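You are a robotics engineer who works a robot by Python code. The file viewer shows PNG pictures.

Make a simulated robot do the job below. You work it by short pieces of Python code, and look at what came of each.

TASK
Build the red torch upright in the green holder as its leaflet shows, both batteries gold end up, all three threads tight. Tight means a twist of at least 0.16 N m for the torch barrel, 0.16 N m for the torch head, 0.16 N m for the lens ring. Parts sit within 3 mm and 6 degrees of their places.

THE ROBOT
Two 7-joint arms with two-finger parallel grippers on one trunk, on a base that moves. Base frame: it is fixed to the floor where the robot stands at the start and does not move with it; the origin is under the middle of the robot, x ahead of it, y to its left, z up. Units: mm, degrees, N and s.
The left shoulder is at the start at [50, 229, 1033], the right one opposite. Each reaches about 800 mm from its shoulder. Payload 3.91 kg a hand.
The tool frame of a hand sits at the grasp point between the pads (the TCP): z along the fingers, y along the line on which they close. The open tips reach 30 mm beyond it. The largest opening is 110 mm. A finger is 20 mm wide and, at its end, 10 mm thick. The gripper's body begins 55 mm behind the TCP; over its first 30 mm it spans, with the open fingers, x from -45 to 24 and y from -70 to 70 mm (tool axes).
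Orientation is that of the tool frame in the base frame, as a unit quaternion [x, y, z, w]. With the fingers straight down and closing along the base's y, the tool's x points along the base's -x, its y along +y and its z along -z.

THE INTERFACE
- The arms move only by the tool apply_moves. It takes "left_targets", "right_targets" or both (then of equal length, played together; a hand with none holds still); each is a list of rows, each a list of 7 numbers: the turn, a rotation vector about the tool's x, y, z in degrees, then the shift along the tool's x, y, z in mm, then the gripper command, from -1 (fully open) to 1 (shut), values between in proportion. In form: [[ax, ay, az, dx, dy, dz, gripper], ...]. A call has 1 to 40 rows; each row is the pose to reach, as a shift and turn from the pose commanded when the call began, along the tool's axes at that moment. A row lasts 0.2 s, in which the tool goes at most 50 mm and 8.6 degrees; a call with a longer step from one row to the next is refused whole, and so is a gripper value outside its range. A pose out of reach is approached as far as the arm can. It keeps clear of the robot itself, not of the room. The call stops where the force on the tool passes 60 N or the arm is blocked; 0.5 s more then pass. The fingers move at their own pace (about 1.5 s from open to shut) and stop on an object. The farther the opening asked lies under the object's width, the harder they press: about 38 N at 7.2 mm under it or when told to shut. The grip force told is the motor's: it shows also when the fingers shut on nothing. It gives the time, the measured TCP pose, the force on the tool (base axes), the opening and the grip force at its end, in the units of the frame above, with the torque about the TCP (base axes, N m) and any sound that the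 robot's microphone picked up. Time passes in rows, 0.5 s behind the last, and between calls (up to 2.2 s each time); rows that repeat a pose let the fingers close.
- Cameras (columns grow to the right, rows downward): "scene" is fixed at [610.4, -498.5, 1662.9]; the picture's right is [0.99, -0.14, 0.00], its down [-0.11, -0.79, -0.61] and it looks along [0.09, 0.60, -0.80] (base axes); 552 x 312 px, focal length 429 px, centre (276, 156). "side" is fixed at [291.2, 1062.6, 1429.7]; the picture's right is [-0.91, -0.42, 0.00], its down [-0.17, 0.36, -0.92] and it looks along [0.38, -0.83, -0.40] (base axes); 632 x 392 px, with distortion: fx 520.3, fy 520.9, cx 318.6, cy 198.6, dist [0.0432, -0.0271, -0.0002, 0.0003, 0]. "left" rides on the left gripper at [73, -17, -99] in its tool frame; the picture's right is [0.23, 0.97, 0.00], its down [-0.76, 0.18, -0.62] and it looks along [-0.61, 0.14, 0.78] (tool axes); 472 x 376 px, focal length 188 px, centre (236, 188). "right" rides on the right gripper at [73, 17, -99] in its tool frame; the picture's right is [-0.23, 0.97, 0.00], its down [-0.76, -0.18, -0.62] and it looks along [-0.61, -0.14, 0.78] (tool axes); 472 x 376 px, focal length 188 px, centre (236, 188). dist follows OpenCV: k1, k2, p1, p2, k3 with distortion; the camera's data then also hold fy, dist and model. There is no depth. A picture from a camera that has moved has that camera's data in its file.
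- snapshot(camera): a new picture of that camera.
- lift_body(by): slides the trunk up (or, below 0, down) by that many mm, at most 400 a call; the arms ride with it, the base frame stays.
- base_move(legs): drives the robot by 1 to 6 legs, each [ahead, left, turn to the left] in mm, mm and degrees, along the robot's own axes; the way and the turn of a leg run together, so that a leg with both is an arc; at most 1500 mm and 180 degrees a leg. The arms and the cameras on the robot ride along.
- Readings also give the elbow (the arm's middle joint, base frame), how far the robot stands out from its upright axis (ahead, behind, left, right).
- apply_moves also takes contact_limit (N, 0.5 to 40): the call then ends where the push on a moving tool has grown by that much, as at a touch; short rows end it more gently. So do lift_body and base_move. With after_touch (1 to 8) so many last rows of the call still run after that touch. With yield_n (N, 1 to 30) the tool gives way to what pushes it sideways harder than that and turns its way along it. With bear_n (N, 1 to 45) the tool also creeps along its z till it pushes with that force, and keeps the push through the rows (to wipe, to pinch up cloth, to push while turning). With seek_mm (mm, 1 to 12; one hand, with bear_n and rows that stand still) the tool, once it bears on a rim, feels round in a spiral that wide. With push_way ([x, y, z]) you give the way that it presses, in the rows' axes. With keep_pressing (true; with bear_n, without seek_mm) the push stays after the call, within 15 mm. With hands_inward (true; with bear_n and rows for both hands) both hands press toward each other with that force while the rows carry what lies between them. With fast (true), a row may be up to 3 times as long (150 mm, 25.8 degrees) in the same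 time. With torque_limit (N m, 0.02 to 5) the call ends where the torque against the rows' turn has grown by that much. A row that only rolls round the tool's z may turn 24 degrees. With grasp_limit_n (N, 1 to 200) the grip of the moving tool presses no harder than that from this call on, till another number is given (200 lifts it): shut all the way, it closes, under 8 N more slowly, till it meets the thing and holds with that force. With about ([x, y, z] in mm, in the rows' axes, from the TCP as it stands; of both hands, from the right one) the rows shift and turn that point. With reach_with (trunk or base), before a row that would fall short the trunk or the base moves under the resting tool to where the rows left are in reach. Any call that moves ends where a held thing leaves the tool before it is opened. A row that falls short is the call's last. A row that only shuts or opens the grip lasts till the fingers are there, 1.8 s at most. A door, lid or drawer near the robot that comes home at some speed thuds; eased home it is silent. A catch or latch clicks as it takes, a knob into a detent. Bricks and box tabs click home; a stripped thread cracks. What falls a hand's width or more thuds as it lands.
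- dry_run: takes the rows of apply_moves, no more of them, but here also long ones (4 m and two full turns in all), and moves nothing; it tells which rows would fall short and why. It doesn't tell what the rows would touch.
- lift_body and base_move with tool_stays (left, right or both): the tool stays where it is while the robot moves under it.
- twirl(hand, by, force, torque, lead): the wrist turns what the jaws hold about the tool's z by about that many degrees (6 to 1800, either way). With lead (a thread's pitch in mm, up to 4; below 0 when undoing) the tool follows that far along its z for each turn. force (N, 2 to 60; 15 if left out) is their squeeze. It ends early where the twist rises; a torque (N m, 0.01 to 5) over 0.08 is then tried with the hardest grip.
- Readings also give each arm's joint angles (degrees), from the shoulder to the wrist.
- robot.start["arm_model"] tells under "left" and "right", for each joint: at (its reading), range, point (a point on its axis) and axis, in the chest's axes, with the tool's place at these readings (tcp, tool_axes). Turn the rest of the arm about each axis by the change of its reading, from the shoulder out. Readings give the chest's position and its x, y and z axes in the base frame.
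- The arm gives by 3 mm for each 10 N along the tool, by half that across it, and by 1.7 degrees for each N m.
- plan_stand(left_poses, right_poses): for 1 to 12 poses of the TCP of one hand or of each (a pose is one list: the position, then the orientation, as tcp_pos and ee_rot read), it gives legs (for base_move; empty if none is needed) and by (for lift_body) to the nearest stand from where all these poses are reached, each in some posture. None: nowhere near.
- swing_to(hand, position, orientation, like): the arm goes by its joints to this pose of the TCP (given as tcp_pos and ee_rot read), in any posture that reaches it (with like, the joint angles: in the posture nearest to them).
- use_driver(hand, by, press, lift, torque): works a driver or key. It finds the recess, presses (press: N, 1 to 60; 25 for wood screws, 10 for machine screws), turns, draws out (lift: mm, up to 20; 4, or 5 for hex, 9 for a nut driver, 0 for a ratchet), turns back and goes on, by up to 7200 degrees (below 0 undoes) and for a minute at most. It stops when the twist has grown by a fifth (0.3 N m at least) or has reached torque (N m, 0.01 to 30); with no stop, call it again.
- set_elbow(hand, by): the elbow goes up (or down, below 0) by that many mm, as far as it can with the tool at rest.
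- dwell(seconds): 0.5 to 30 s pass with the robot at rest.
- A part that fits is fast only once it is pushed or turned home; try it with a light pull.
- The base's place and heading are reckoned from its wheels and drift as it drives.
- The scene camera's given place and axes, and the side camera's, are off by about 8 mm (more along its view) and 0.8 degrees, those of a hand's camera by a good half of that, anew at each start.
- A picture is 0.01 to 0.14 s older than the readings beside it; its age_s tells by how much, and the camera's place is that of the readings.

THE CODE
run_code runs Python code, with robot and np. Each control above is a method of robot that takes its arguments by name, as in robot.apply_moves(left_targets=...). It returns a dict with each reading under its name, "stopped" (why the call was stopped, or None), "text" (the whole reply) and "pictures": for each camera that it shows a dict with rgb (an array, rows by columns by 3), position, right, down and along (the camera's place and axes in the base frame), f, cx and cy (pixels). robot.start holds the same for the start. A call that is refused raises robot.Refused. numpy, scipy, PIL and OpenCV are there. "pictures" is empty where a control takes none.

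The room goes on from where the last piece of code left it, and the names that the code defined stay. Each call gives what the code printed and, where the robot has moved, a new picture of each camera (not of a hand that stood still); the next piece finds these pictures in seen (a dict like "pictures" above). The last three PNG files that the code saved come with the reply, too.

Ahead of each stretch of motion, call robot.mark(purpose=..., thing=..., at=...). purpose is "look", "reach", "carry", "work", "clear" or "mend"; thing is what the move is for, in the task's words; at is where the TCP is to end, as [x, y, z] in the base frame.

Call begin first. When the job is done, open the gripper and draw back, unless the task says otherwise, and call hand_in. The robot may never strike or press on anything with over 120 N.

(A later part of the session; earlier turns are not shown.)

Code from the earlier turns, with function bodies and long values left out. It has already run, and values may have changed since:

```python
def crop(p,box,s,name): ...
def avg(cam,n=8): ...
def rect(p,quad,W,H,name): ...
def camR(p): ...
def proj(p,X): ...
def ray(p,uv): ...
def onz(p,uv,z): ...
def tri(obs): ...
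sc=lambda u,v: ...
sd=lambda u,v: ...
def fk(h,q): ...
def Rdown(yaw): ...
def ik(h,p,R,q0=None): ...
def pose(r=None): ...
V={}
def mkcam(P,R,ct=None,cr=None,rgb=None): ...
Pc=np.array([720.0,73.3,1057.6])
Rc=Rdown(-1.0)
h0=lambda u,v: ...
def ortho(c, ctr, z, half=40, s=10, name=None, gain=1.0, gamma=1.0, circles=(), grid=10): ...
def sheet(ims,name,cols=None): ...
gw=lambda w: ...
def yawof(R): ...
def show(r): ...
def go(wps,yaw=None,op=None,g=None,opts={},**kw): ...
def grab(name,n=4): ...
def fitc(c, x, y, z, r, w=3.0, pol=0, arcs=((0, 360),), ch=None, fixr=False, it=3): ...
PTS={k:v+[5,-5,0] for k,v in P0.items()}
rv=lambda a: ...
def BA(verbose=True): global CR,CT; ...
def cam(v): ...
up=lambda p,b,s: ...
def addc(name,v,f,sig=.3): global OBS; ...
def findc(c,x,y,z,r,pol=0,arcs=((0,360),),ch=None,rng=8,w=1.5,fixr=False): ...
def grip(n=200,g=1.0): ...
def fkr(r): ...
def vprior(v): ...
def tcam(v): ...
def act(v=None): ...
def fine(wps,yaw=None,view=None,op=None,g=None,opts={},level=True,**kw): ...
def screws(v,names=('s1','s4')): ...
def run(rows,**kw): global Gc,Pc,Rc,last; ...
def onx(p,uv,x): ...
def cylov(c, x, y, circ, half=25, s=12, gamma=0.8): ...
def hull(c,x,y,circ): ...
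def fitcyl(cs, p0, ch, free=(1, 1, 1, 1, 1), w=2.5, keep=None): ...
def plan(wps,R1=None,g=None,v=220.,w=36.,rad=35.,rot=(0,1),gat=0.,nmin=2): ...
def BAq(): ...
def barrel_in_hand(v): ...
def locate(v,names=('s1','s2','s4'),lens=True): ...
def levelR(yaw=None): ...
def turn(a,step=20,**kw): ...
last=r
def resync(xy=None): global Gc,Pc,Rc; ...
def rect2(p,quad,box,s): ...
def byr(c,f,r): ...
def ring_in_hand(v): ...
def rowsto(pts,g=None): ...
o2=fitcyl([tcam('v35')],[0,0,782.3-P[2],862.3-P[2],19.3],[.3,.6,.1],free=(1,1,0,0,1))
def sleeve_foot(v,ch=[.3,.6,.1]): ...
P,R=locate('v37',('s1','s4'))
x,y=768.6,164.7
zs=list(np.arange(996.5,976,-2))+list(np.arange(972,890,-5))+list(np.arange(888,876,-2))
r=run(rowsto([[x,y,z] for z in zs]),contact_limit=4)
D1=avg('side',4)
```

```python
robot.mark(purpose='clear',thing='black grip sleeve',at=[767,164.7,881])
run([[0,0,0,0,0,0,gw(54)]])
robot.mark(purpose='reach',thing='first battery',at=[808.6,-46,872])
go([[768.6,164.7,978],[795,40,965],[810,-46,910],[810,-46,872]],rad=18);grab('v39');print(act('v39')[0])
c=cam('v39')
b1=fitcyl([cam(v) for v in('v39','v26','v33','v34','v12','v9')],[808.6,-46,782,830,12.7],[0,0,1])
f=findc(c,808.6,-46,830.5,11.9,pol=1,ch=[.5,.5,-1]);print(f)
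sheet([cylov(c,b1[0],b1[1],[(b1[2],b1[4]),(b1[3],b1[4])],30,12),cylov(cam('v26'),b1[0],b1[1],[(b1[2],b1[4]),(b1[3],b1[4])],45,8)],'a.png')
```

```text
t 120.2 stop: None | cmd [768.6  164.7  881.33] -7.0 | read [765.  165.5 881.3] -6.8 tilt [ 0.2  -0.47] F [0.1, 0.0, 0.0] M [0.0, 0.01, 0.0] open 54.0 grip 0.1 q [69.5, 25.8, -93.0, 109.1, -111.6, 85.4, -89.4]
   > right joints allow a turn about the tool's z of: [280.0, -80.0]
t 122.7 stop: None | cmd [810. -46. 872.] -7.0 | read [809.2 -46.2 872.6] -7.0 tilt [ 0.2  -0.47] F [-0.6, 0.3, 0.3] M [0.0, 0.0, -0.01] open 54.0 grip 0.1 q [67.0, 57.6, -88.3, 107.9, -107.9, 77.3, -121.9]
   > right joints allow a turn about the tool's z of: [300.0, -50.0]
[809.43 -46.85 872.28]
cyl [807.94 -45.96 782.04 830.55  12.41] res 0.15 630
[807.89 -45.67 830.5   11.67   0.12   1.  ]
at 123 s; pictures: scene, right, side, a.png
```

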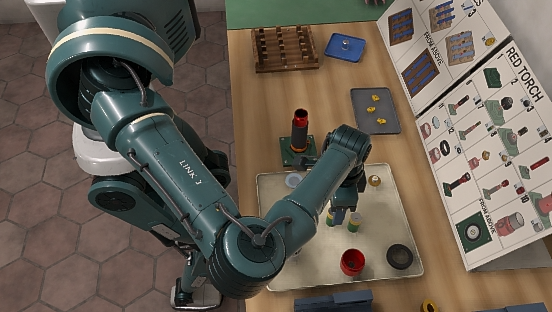

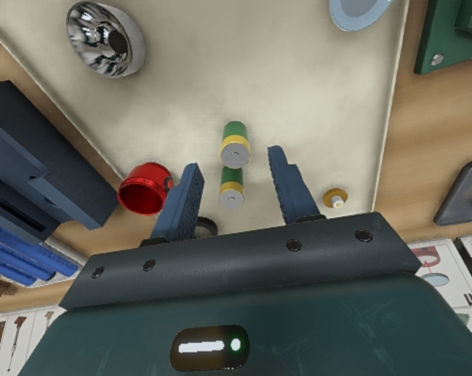

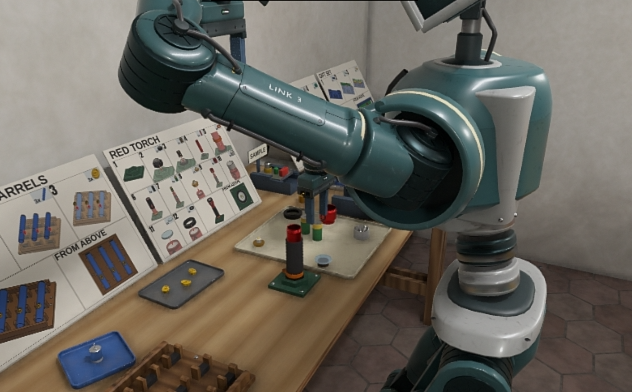

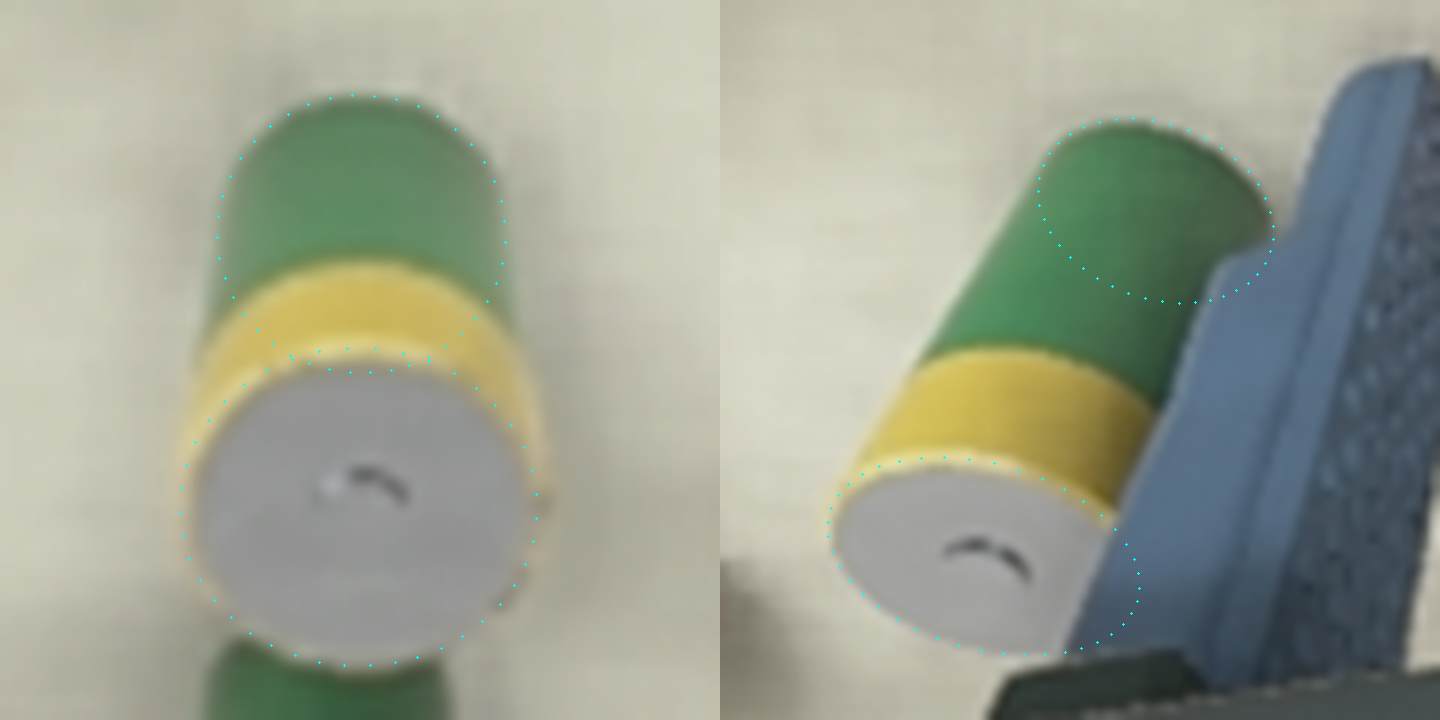

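```python
Rc=rv([-.38,-.08,0])@Rc
robot.mark(purpose='reach',thing='first battery',at=[808,-45.8,847])
r=go([[809.2,-45.8,847]],yaw=-7,op=40,v=25,opts=dict(contact_limit=3));grab('v40');P=act('v40')[0];print(P)
def bat_in_hand(v,zt):
    t=tcam(v);a=findc(t,0,0,zt,11.8,pol=1,ch=[.5,.5,-1],arcs=((80,280),),rng=4,fixr=True);b=findc(t,0,0,zt-48.6,12.5,pol=1,ch=[1,-.5,0],arcs=((110,235),),rng=4,fixr=True);print('top',a,'foot',b);return a,b
zb=830.6-P[2];a,b=bat_in_hand('v40',zb)
if np.hypot(*a[:2])<2 and not r['stopped']:
    grip(18);grab('v41');bat_in_hand('v41',zb)
    crop(V['v41'],(186,110,286,210),7,'a.png')
```

```text
t 124.6 stop: None | cmd [809.2 -45.8 847. ] -7.0 | read [804.9 -46.5 847.9] -6.8 tilt [0.01 0.23] F [0.6, -0.9, -1.1] M [-0.04, 0.02, 0.02] open 39.8 grip 0.1 q [64.4, 56.7, -89.3, 105.8, -109.5, 74.1, -122.3]
   > right joints allow a turn about the tool's z of: [300.0, -50.0]
[806.58 -46.6  847.64]
top [  1.32   0.59 -17.04  11.8    0.08   1.  ] foot [  1.44   0.46 -65.64  12.5    0.08   1.  ]
t 126.3 stop: None | cmd [809.2 -45.8 847. ] -7.0 | read [804.7 -46.5 848.1] -6.9 tilt [-0.11  0.12] F [-0.1, 0.3, 0.0] M [0.02, -0.03, -0.01] open 25.0 grip 18.9 q [64.4, 56.7, -89.3, 105.9, -109.6, 74.2, -122.3]
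   > right joints allow a turn about the tool's z of: [300.0, -50.0]
top [  1.75  -0.16 -17.04  11.8    0.12   0.84] foot [  1.96  -0.12 -65.64  12.5    0.07   1.  ]
at 126 s; pictures: scene, right, side, a.png
```

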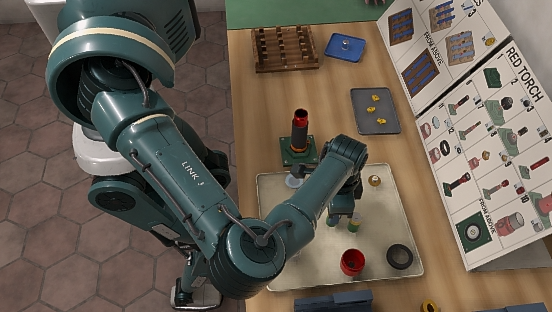

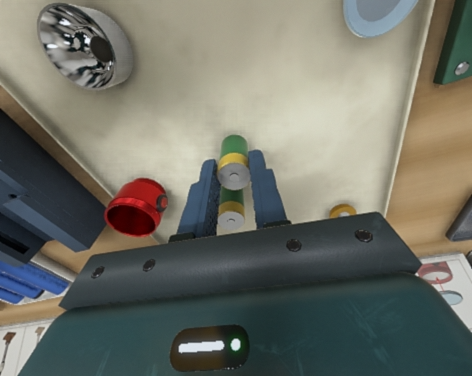

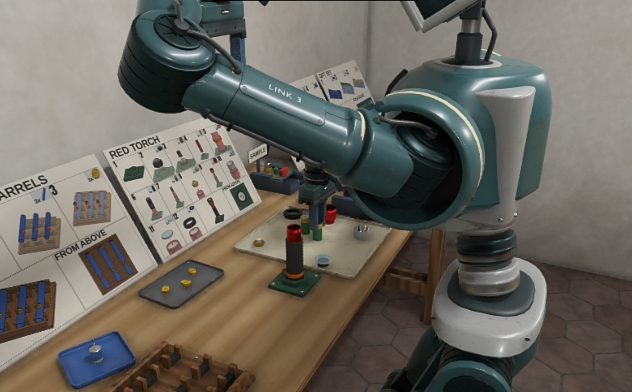

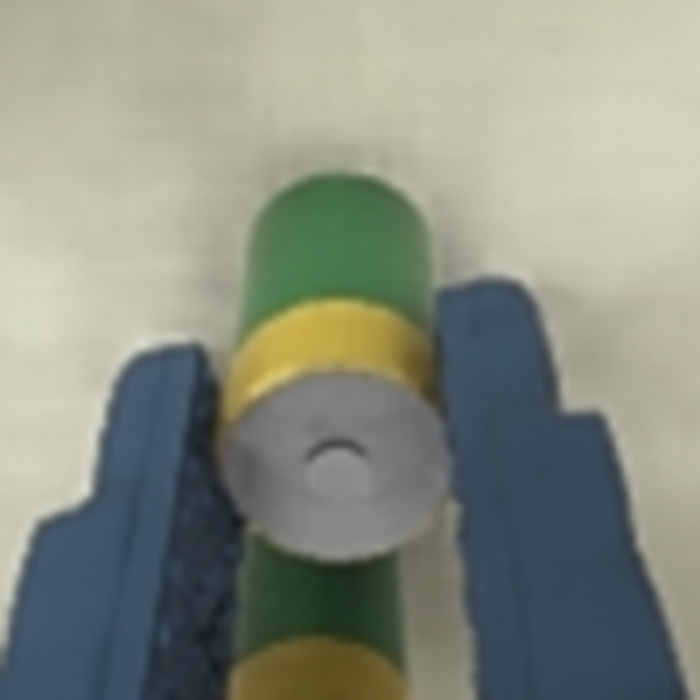

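```python
robot.mark(purpose='carry',thing='first battery',at=[765.3,164.7,958])
go([[Pc[0],Pc[1],930],[780,95,1018],[767,164.6,1018],[767,164.6,999]],rad=35);grab('v42');P,R=locate('v42',('s1','s4'))
def bat_foot(v,zt): return findc(tcam(v),2,0,zt-48.6,12.7,pol=1,ch=[1,-1,0],arcs=((110,235),),rng=4,fixr=True)
bat_in_hand('v42',zb);print(bat_foot('v42',zb))
D1=avg('side',4)
sheet([ortho(tcam('v42'),(0,0),922.7-P[2],30,13,gamma=.6,circles=[(2.1,-.1,14.9)]),up(D1,(265,190,325,260),11)],'a.png')
```

```text
t 128.8 stop: None | cmd [767.  164.6 999. ] -7.0 | read [765.1 165.1 998.5] -6.9 tilt [-0.11  0.12] F [0.2, -0.8, 0.7] M [0.0, 0.04, 0.0] open 24.9 grip 18.9 q [80.5, 26.5, -83.3, 114.8, -96.7, 95.6, -86.6]
   > right joints allow a turn about the tool's z of: [260.0, -80.0]
v42 hand at [765.42 164.83 998.63] E [-1.58  0.23 -0.37] tilt [-0.03  0.09] res px 0.16
top [  1.67  -0.31 -17.04  11.8    0.08   0.8 ] foot [ -3.6    0.75 -65.64  12.5    0.15   1.  ]
[ -3.19   1.33 -65.64  12.7    0.1    0.81]
at 129 s; pictures: scene, right, side, a.png
```

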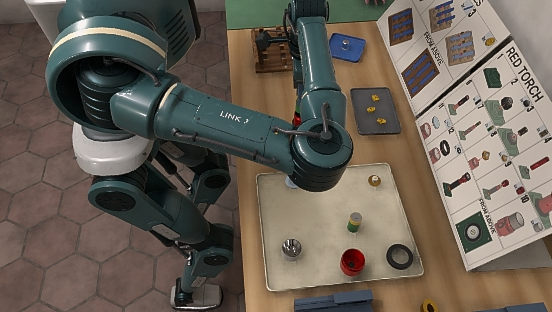

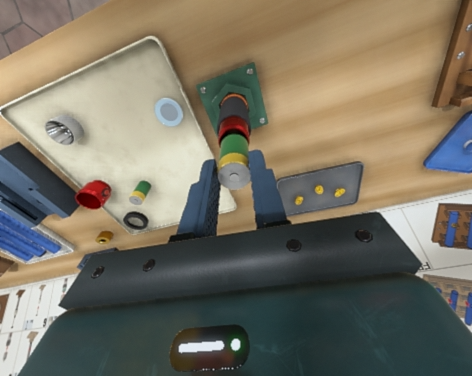

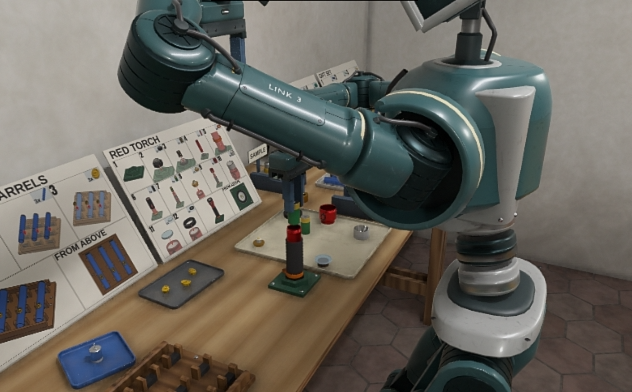

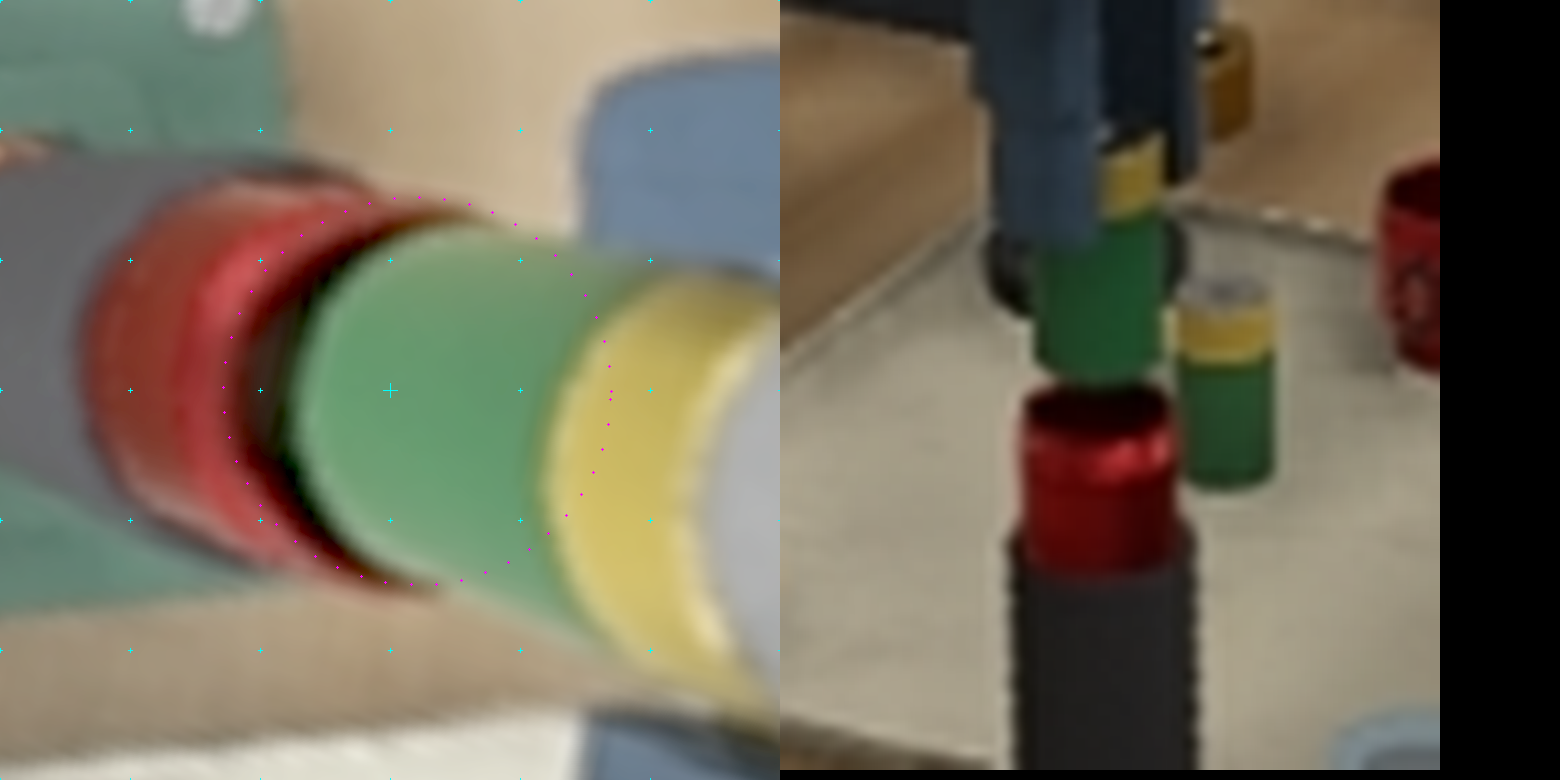

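```python
def bat_foot(v,zt): return findc(tcam(v),1,0,zt-48.6,12.7,pol=-1,ch=[0,1,0],arcs=((110,235),),rng=4,fixr=True)
def bore(v,z): return findc(tcam(v),1.5,0,z,13.5,pol=1,ch=[1,0,0],arcs=((105,240),),rng=4,fixr=True)
a=bat_foot('v42',zb);b=bore('v42',922.7-P[2]);print(a,b)
d=Rc@Rdown(0).T@np.r_[(b-a)[:2],0];print(d)
if np.linalg.norm(d)<1.5:
    x,y=(Pc+.7*d)[:2]
    zs=list(np.arange(996,980,-2))+list(np.arange(978,957,-4))
    r=run(rowsto([[x,y,z] for z in zs]),contact_limit=3);grab('v43');locate('v43',('s1','s4'))
    D1=avg('side',4)
    sheet([up(V['v43'],(186,100,286,210),7),up(D1,(265,190,325,260),11)],'a.png')
```

```text
[  1.42  -0.12 -65.64  12.7    0.23   1.  ] [  1.1   -0.6  -75.93  13.5    0.17   1.  ]
[-0.37 -0.45  0.  ]
t 132.0 stop: None | cmd [766.74 164.29 958.  ] -7.0 | read [764.6 164.3 958.6] -6.9 tilt [-0.11  0.12] F [-0.1, 0.1, -1.6] M [-0.01, -0.01, -0.01] open 24.9 grip 18.6 q [76.6, 26.9, -86.8, 114.0, -102.0, 92.1, -87.5]
   > right joints allow a turn about the tool's z of: [260.0, -80.0]
v43 hand at [765.19 163.66 958.25] E [-1.56 -0.63  0.25] tilt [-0.06  0.08] res px 0.14
at 132 s; pictures: scene, right, side, a.png
```

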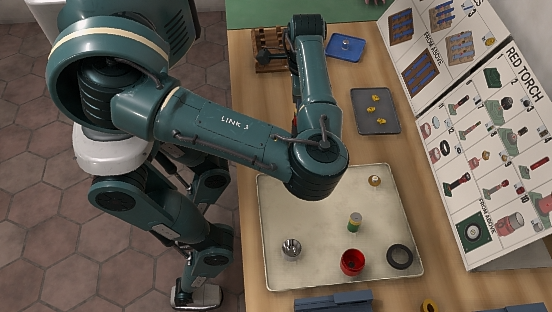

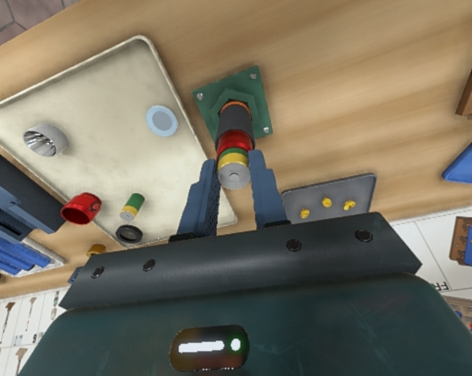

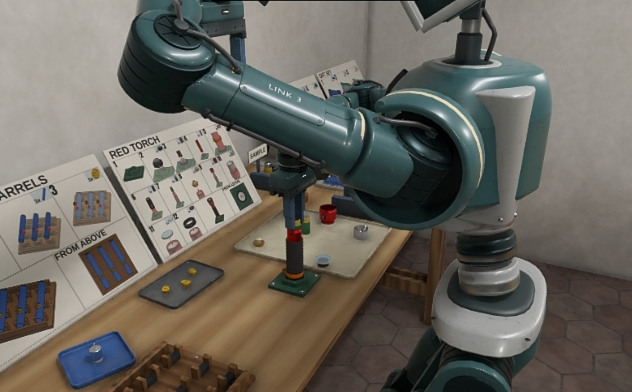

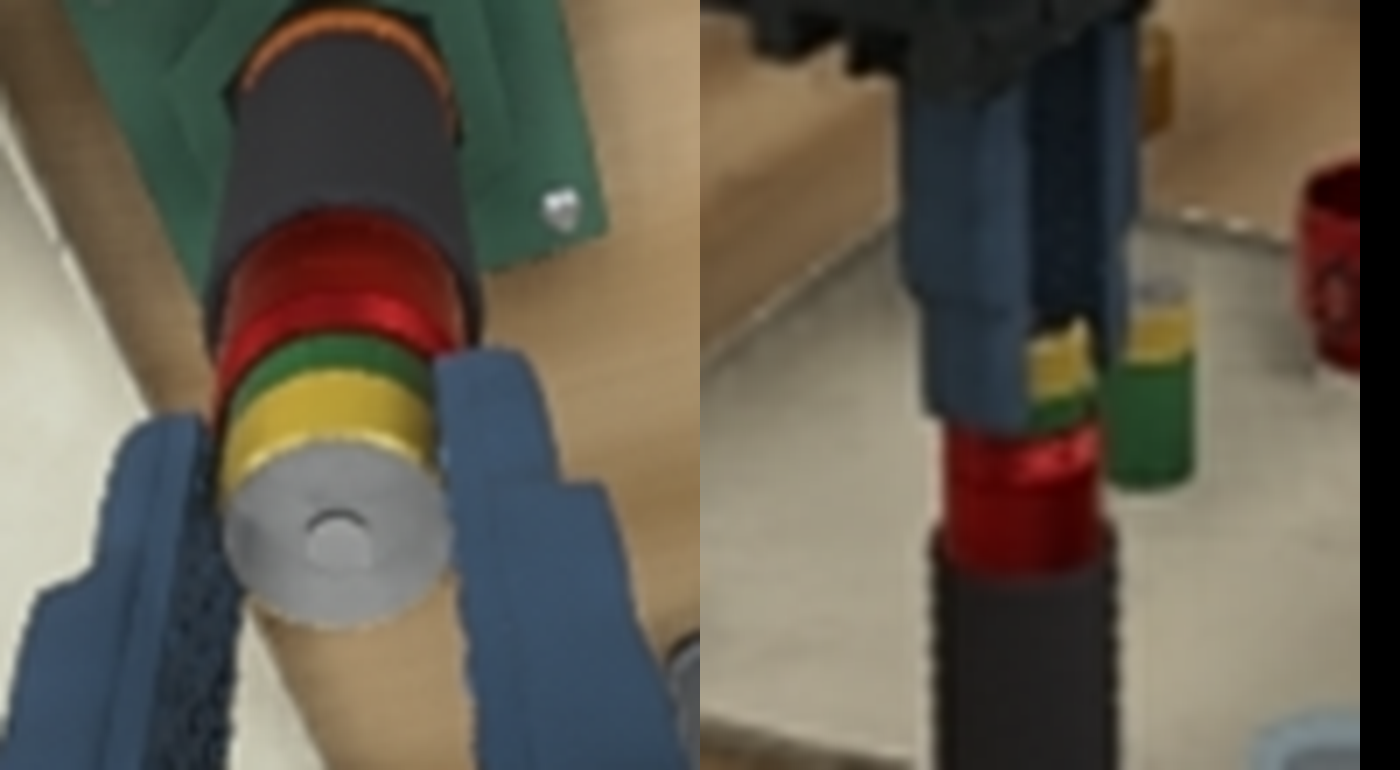

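```python
robot.mark(purpose='clear',thing='first battery',at=[765.2,164,958])
run([[0,0,0,0,0,0,gw(40)]]);grab('v44');locate('v44',('s1','s2','s4'))
f=findc(cam('v44'),767,164,922.7,13.5,pol=1,ch=[1,0,0]);print('bore',f)
robot.mark(purpose='reach',thing='second battery',at=[853.5,-66,872])
go([[Pc[0],Pc[1],975],[820,20,950],[855,-66,900],[855,-66,872]],rad=25,op=46);grab('v45');print(act('v45')[0])
f=findc(cam('v45'),853.5,-66,830.6,11.8,pol=1,ch=[.5,.5,-1]);print(f)
crop(V['v44'],(186,100,286,210),7,'a.png')
```

```text
t 132.5 stop: None | cmd [766.74 164.29 958.  ] -7.0 | read [764.6 164.3 958.5] -6.9 tilt [-0.11  0.12] F [0.1, 0.2, 0.2] M [0.0, -0.02, 0.03] open 39.7 grip 0.0 q [76.6, 26.9, -86.8, 114.0, -102.0, 92.1, -87.5]
   > right joints allow a turn about the tool's z of: [260.0, -80.0]
v44 hand at [765.14 163.96 958.18] E [-1.61 -0.33  0.18] tilt [-0.06  0.09] res px 0.18
bore [767.77 164.08 922.7   14.16   0.15   0.83]
t 134.8 stop: None | cmd [855. -66. 872.] -7.0 | read [852.8 -66.9 872.4] -6.9 tilt [-0.22  0.13] F [-0.1, 0.3, -0.4] M [-0.01, 0.01, 0.02] open 45.6 grip 0.2 q [69.9, 54.3, -88.9, 96.6, -103.5, 76.3, -130.4]
   > right joints allow a turn about the tool's z of: [310.0, -40.0]
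[853.3  -66.09 871.79]
[852.67 -66.04 830.6   11.75   0.14   1.  ]
at 135 s; pictures: scene, right, side, a.png
```

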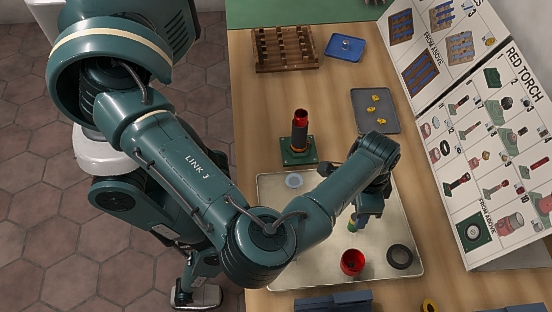

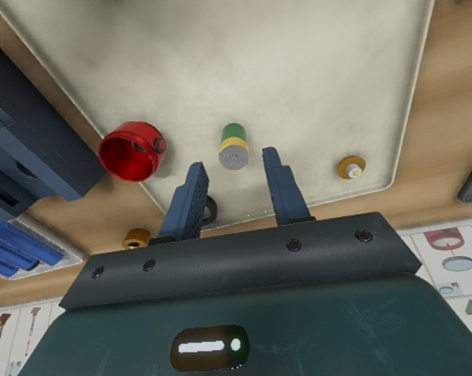

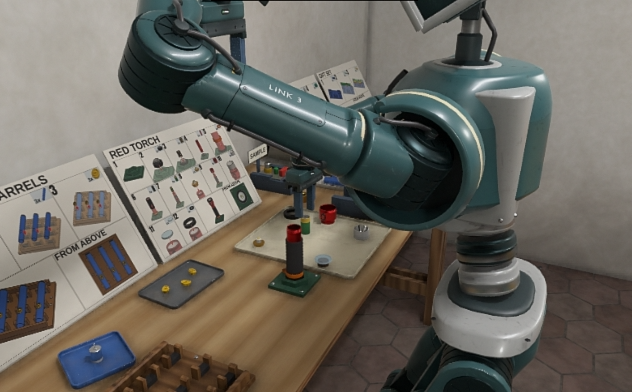

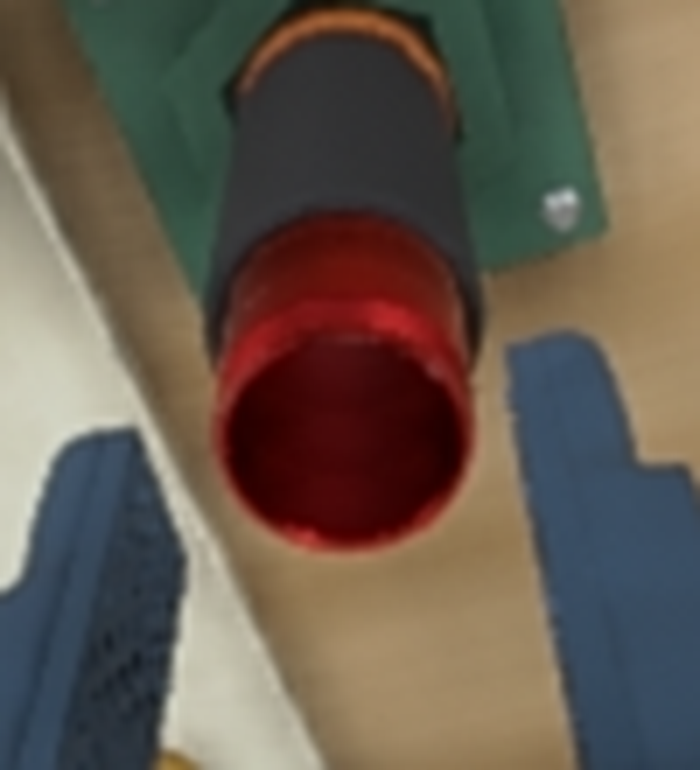

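```python
robot.mark(purpose='reach',thing='second battery',at=[852.8,-66,847])
r=go([[854.6,-65.9,847]],op=40,v=25,opts=dict(contact_limit=3));grab('v46');P=act('v46')[0];print(P)
zb=830.6-P[2];a,b=bat_in_hand('v46',zb)
if np.hypot(*a[:2])<2 and a[4]<.2 and not r['stopped']:
    grip(18);grab('v47');a,b=bat_in_hand('v47',zb)
    if 23<last['right_opening']<27:
        o=Rc@Rdown(0).T@np.r_[b[:2]-[1.96,-.12],0];x,y=766.9-o[0],164.45-o[1]
        robot.mark(purpose='carry',thing='second battery',at=[x-1.6,y,958])
        go([[Pc[0],Pc[1],920],[790,95,1018],[x,y,1018],[x,y,999]],rad=35);grab('v48');P,R=locate('v48',('s1','s4'))
        a=bat_foot('v48',zb);b=bore('v48',922.7-P[2]);print(a,b)
        D1=avg('side',4)
        sheet([ortho(tcam('v48'),(0,0),922.7-P[2],30,13,gamma=.6,circles=[(a[0],a[1],13.5)]),up(D1,(265,190,325,260),11)],'a.png')
```

```text
t 136.7 stop: None | cmd [854.6 -65.9 847. ] -7.0 | read [852.3 -65.1 847.9] -6.9 tilt [-0.11  0.12] F [0.6, 0.1, 0.2] M [-0.01, 0.01, -0.03] open 40.2 grip 0.1 q [67.4, 53.1, -89.9, 94.7, -105.3, 73.4, -130.3]
   > right joints allow a turn about the tool's z of: [310.0, -40.0]
[851.88 -64.45 846.84]
top [  1.54  -1.52 -16.24  11.8    0.06   1.  ] foot [  1.91  -1.68 -64.84  12.5    0.07   1.  ]
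at 137 s; pictures: scene, right, side
```

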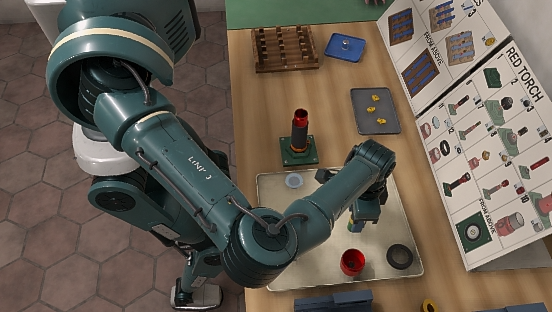

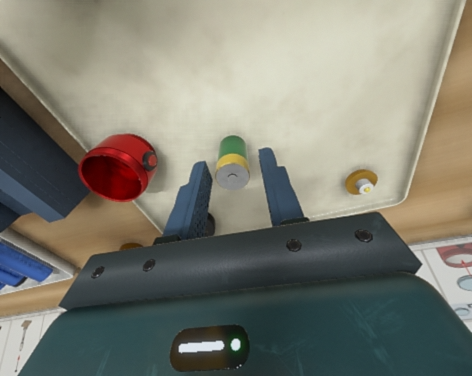

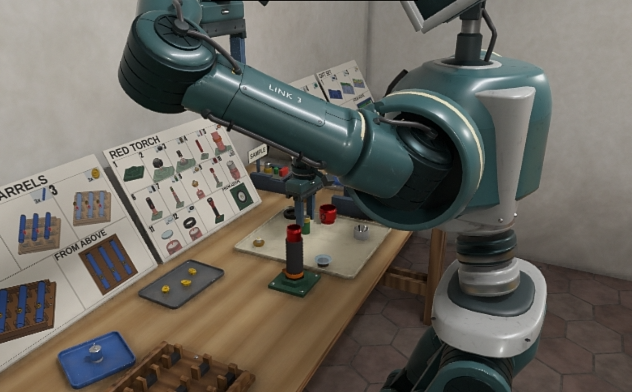

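```python
def gripat(dx,dy,n,rows=4): return run([[0,0,0,-dx,dy,0,1.0]]*rows,grasp_limit_n=n)
gripat(.8,-.9,18,3);grab('v47');a,b=bat_in_hand('v47',zb)
if 23<last['right_opening']<27 and last['right_finger_force']>8:
    o=Rc@Rdown(0).T@np.r_[b[:2]-[1.96,-.12],0];x,y=766.9-o[0],164.45-o[1]
    robot.mark(purpose='carry',thing='second battery',at=[x-1.6,y,958])
    go([[Pc[0],Pc[1],920],[790,95,1018],[x,y,1018],[x,y,999]],rad=35);grab('v48');P,R=locate('v48',('s1','s4'))
    a=bat_foot('v48',zb);b=bore('v48',922.7-P[2]);print(a,b)
    D1=avg('side',4)
    sheet([ortho(tcam('v48'),(0,0),922.7-P[2],30,13,gamma=.6,circles=[(a[0],a[1],13.5)]),up(D1,(265,190,325,260),11)],'a.png')
```

```text
t 137.8 stop: None | cmd [855.28 -66.89 847.  ] -7.0 | read [852.6 -66.4 846.1] -6.9 tilt [-0.11  0.12] F [0.0, -0.6, -0.8] M [0.04, 0.0, 0.0] open 25.0 grip 15.1 q [67.3, 53.0, -89.8, 94.1, -105.2, 73.3, -130.7]
   > right joints allow a turn about the tool's z of: [310.0, -40.0]
top [  0.37  -0.26 -16.24  11.8    0.04   0.86] foot [  0.44  -0.43 -64.84  12.5    0.08   1.  ]
t 140.7 stop: None | cmd [768.45 164.57 999.  ] -7.0 | read [ 767.3  165.3 1000. ] -6.9 tilt [-0.22  0.13] F [-0.7, -0.4, -0.8] M [-0.02, -0.03, 0.02] open 24.8 grip 18.3 q [81.9, 26.6, -84.6, 114.5, -95.8, 94.5, -86.8]
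   > right joints allow a turn about the tool's z of: [260.0, -80.0]
v48 hand at [767.34 165.42 999.68] E [-1.11  0.85  0.68] tilt [-0.12  0.1 ] res px 0.1
[ -0.07  -0.42 -64.84  12.7    0.16   1.  ] [ -0.74  -1.19 -76.98  13.5    0.16   1.  ]
at 141 s; pictures: scene, right, side, a.png
```

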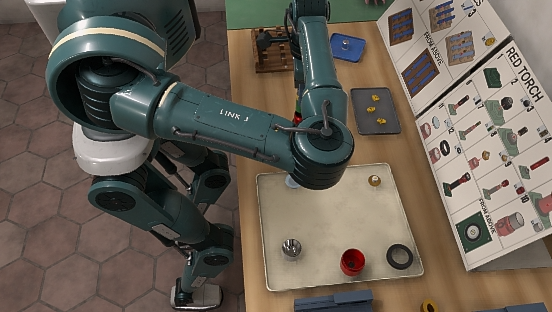

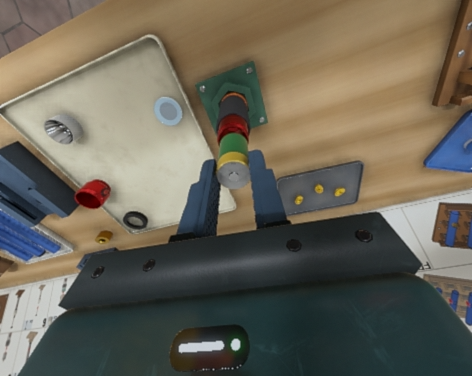

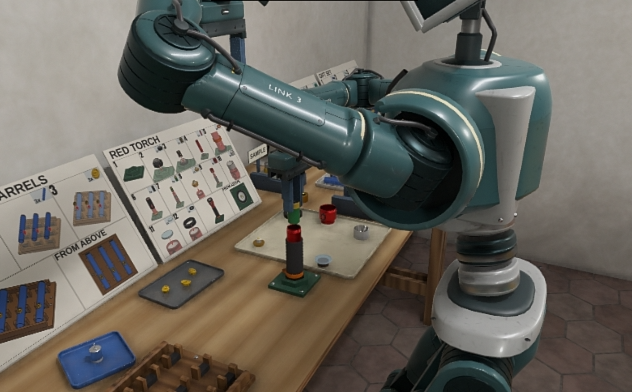

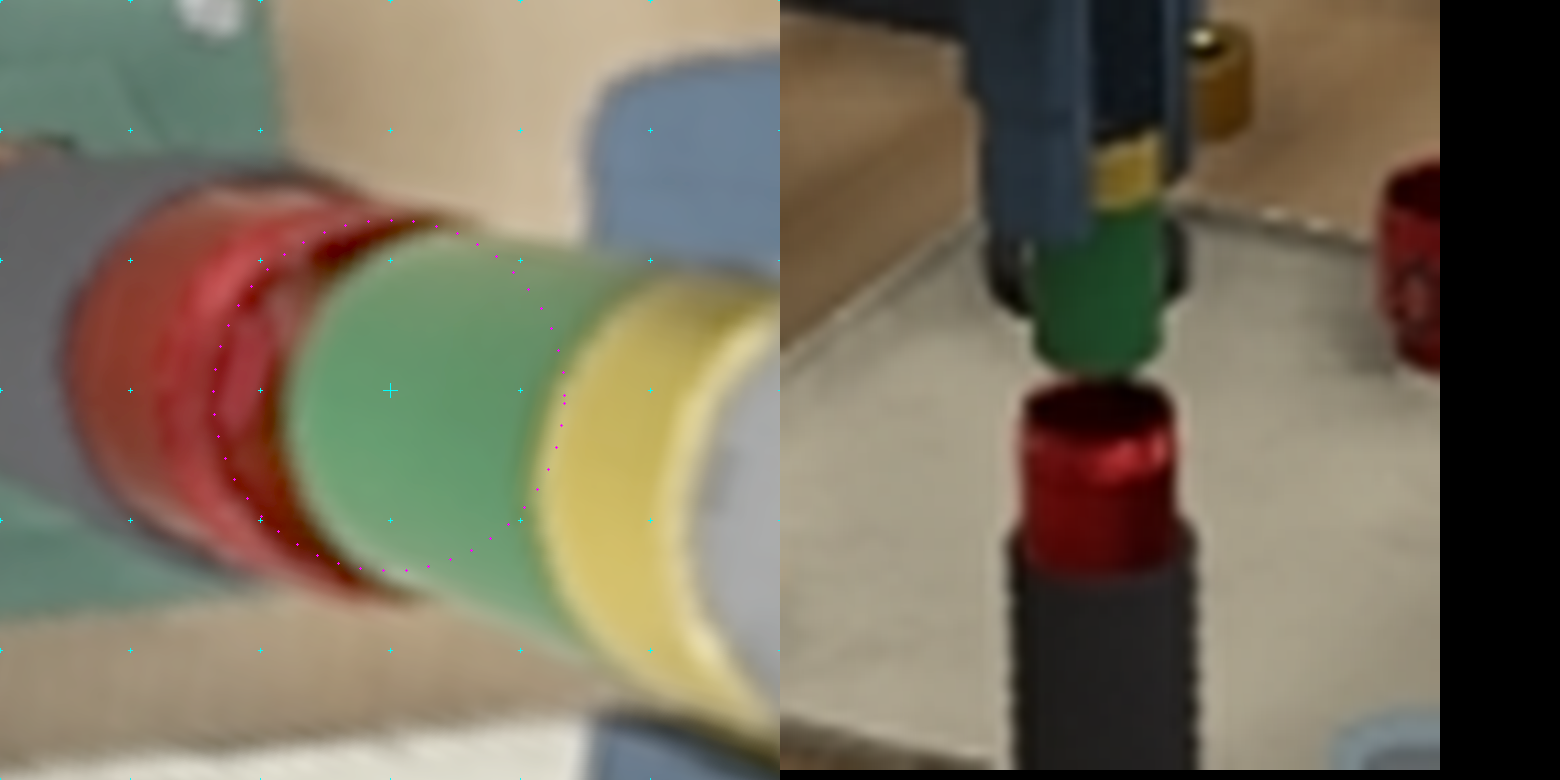

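```python
x,y=768.2,164.35
zs=list(np.arange(996,980,-2))+list(np.arange(977,956,-4))
r=run(rowsto([[x,y,z] for z in zs]),contact_limit=3);grab('v49');P,R=locate('v49',('s1','s4'))
if P[2]<962:
    robot.mark(purpose='clear',thing='second battery',at=[766.6,164,957])
    run([[0,0,0,0,0,0,gw(42)]]);grab('v50');locate('v50',('s1','s2','s4'))
sheet([up(V[list(V)[-1]],(186,100,286,210),7)],'a.png')
L=PTS['lamp']
sheet([cylov(cam(v),L[0],L[1],[(790,.1)],h,int(400/h/2)) for v,h in(('v4',25),('v24',25),('v46',25),('v39',20),('D',10),('v17',14))],'b.png',3)
```

```text
t 143.8 stop: None | cmd [768.2  164.35 957.  ] -7.0 | read [767.7 163.7 956.4] -6.9 tilt [-0.11  0.12] F [0.3, 0.3, -0.7] M [0.04, -0.03, 0.04] open 24.8 grip 18.1 q [77.8, 27.1, -88.2, 113.6, -101.4, 90.7, -87.7]
   > right joints allow a turn about the tool's z of: [270.0, -80.0]
v49 hand at [767.04 163.38 956.78] E [-1.16 -0.97 -0.22] tilt [-0.05  0.13] res px 0.19
t 144.6 stop: None | cmd [768.2  164.35 957.  ] -7.0 | read [767.7 163.7 956.4] -6.9 tilt [-0.11  0.12] F [-0.7, 0.1, 0.9] M [0.03, 0.01, 0.01] open 41.8 grip 0.1 q [77.8, 27.1, -88.2, 113.6, -101.4, 90.7, -87.7]
   > right joints allow a turn about the tool's z of: [270.0, -80.0]
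v50 hand at [767.1  162.97 956.79] E [-1.1  -1.38 -0.21] tilt [-0.04  0.12] res px 0.24
at 145 s; pictures: scene, right, side, a.png, b.png
```

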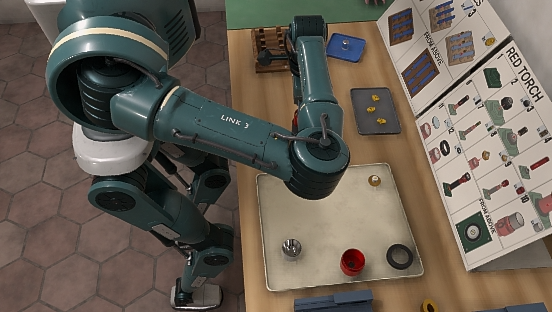

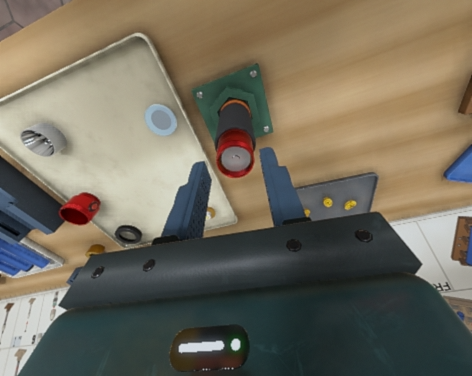

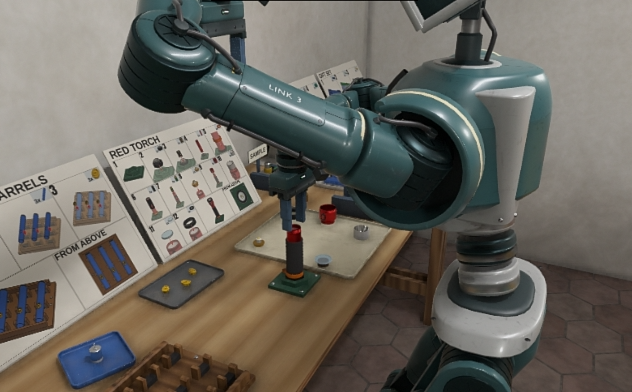

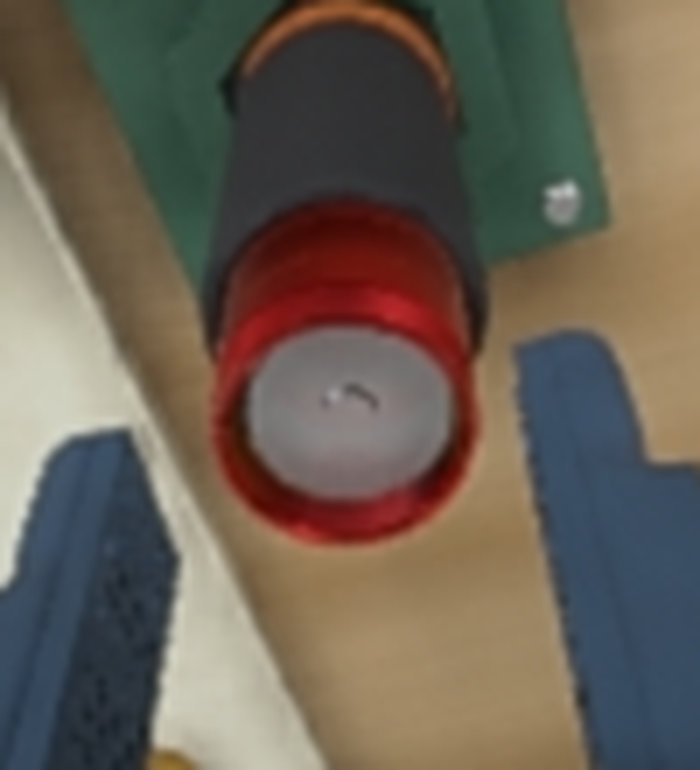

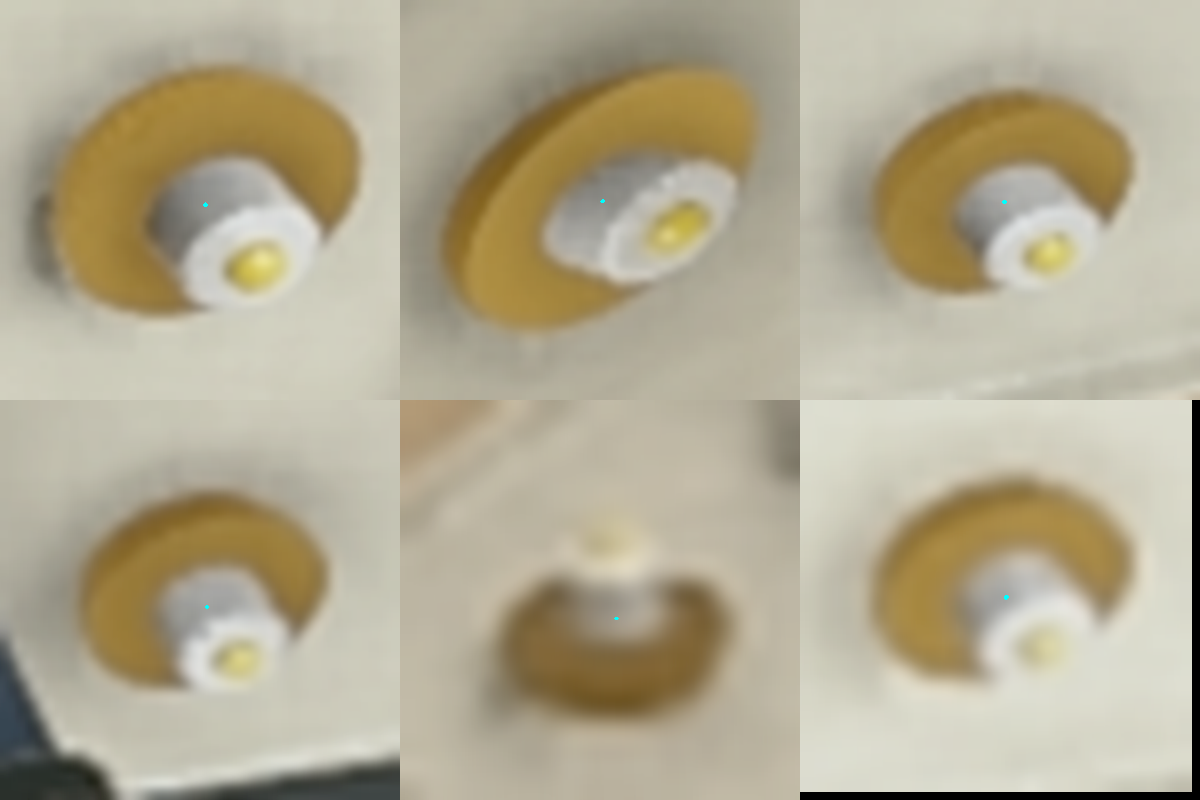

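```python
c=cam('v50');f=findc(c,767.5,164,922.7,14.9,pol=1,ch=[0,1,0],arcs=((-100,70),),rng=3);print('rim',f);RIM=f
f=findc(c,767.5,164,914,11.8,pol=-1,ch=[0,1,0],arcs=((-100,70),),rng=4,fixr=True);print('battery top',f,onx(c,proj(c,f[:3])[0],RIM[0]))
robot.mark(purpose='reach',thing='lamp module',at=[932.7,46,845])
go([[Pc[0],Pc[1],975],[880,80,950],[934.3,46,890],[934.3,46,845]],rad=25,op=36);grab('v51');print(act('v51')[0])
fl=fitcyl([cam(v) for v in('v51','v4','v24','v46','v39','v17')],[932.7,46,787,790.5,14.7],[0,0,1])
fl1=fitcyl([cam('v51')],fl,[0,0,1],free=(1,1,0,0,1))
sheet([cylov(cam(v),fl[0],fl[1],[(fl[3],fl[4]),(fl[3],7),(798.5,7)],h,int(600/h/2)) for v,h in(('v51',25),('v24',25))],'a.png')
```

```text
rim [767.61 163.87 922.7   14.75   0.07   1.  ]
battery top [769.77 163.28 914.    11.8    0.24   1.  ] [767.61 164.04 918.02]
t 147.0 stop: None | cmd [934.3  46.  845. ] -7.0 | read [932.6  46.6 845.2] -6.9 tilt [-0.22  0.13] F [0.7, 0.0, 0.3] M [0.01, 0.0, 0.01] open 36.3 grip 0.0 q [70.5, 28.3, -89.7, 71.5, -103.5, 76.2, -129.2]
   > right joints allow a turn about the tool's z of: [310.0, -40.0]
[932.03  47.01 845.38]
cyl [932.23  45.82 785.78 791.62  14.44] res 0.24 496
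cyl [932.12  45.78 785.78 791.62  14.28] res 0.22 101
at 147 s; pictures: scene, right, side, a.png
```

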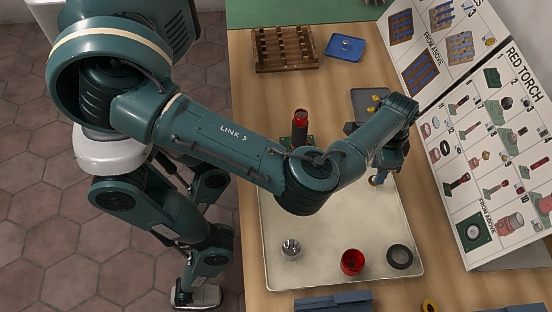

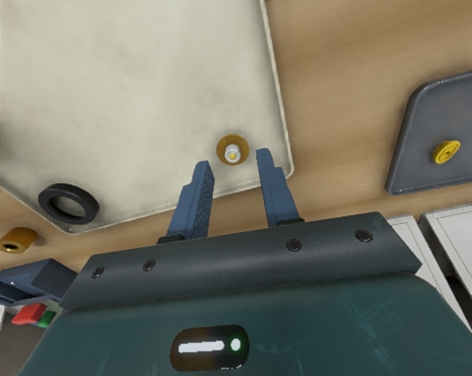

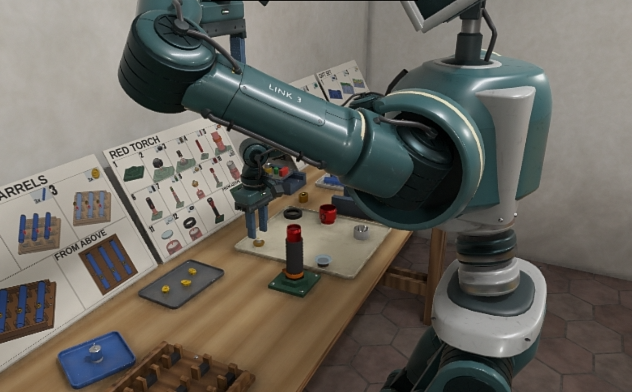

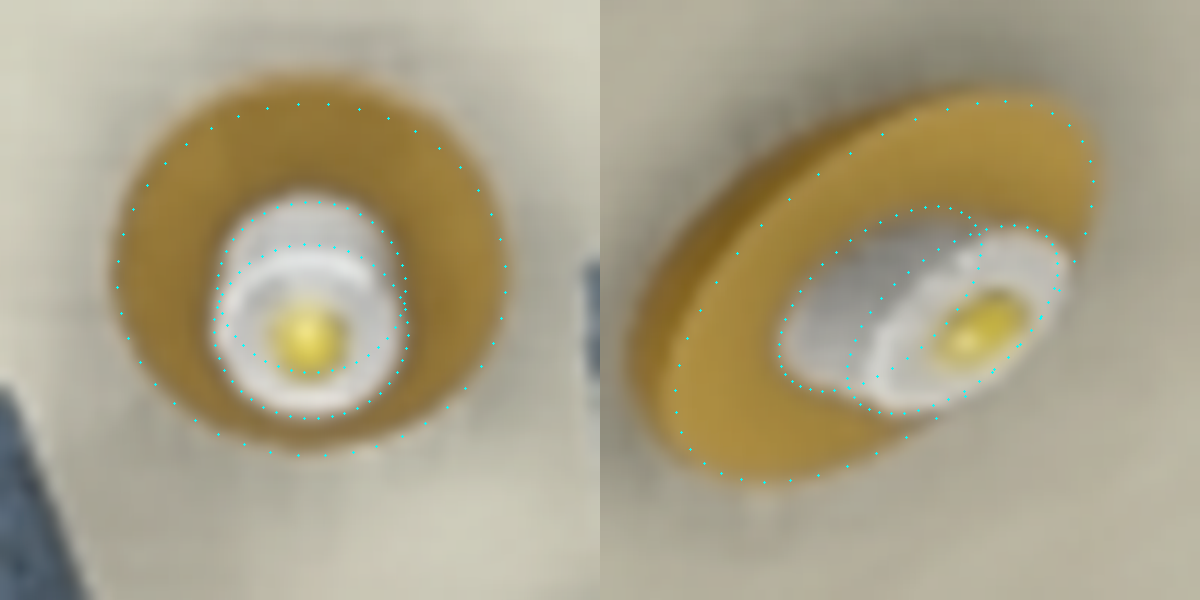

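```python
robot.mark(purpose='reach',thing='lamp module',at=[932,45.9,823])
r=go([[934.1,45.6,822.6]],op=26,v=20,opts=dict(contact_limit=3));grab('v52');P=act('v52')[0];print(P)
zl=791-P[2]
def lamp_in_hand(v,ch=[0,0,1]):
    t=tcam(v);a=findc(t,0,0,zl+8.3,6.8,pol=-1,ch=[0,0,1],arcs=((-70,50),),rng=4,fixr=True);b=findc(t,0,0,zl,6.9,pol=-1,ch=[0,0,1],arcs=((115,225),),rng=4,fixr=True)
    c=findc(t,0,0,zl-4.5,14.6,pol=1,ch=ch,arcs=((135,210),),rng=4,fixr=True);print('stub top',a[:2],'stub base',b[:2],'flange',c[:2]);return (a+b)/2
a=lamp_in_hand('v52')
if np.hypot(*a[:2])<2.5 and not r['stopped']:
    gripat(.5*a[0],.5*(a[1]+.25),15,3);grab('v53');lamp_in_hand('v53')
crop(V[list(V)[-1]],(191,120,276,205),9,'a.png')
```

```text
t 148.9 stop: None | cmd [934.1  45.6 822.6] -7.0 | read [933.   46.3 822.5] -7.0 tilt [-0.11  0.12] F [-0.3, 0.3, 0.5] M [-0.04, -0.01, 0.01] open 25.7 grip 0.2 q [68.5, 27.2, -90.4, 68.9, -104.4, 73.8, -130.2]
   > right joints allow a turn about the tool's z of: [310.0, -40.0]
[931.73  46.06 822.49]
stub top [ 0.32 -0.83] stub base [ 0.79 -0.94] flange [ 2.09 -1.23]
t 150.2 stop: None | cmd [934.34  45.25 822.6 ] -7.0 | read [932.8  45.8 822.5] -6.9 tilt [-0.11  0.12] F [-0.4, 0.4, 0.1] M [-0.01, 0.0, 0.06] open 11.9 grip 15.0 q [68.5, 27.3, -90.4, 69.0, -104.4, 73.7, -130.3]
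   > right joints allow a turn about the tool's z of: [310.0, -40.0]
stub top [ 0.58 -0.33] stub base [ 1.1  -0.15] flange [ 2.56 -0.66]
at 150 s; pictures: scene, right, side, a.png
```

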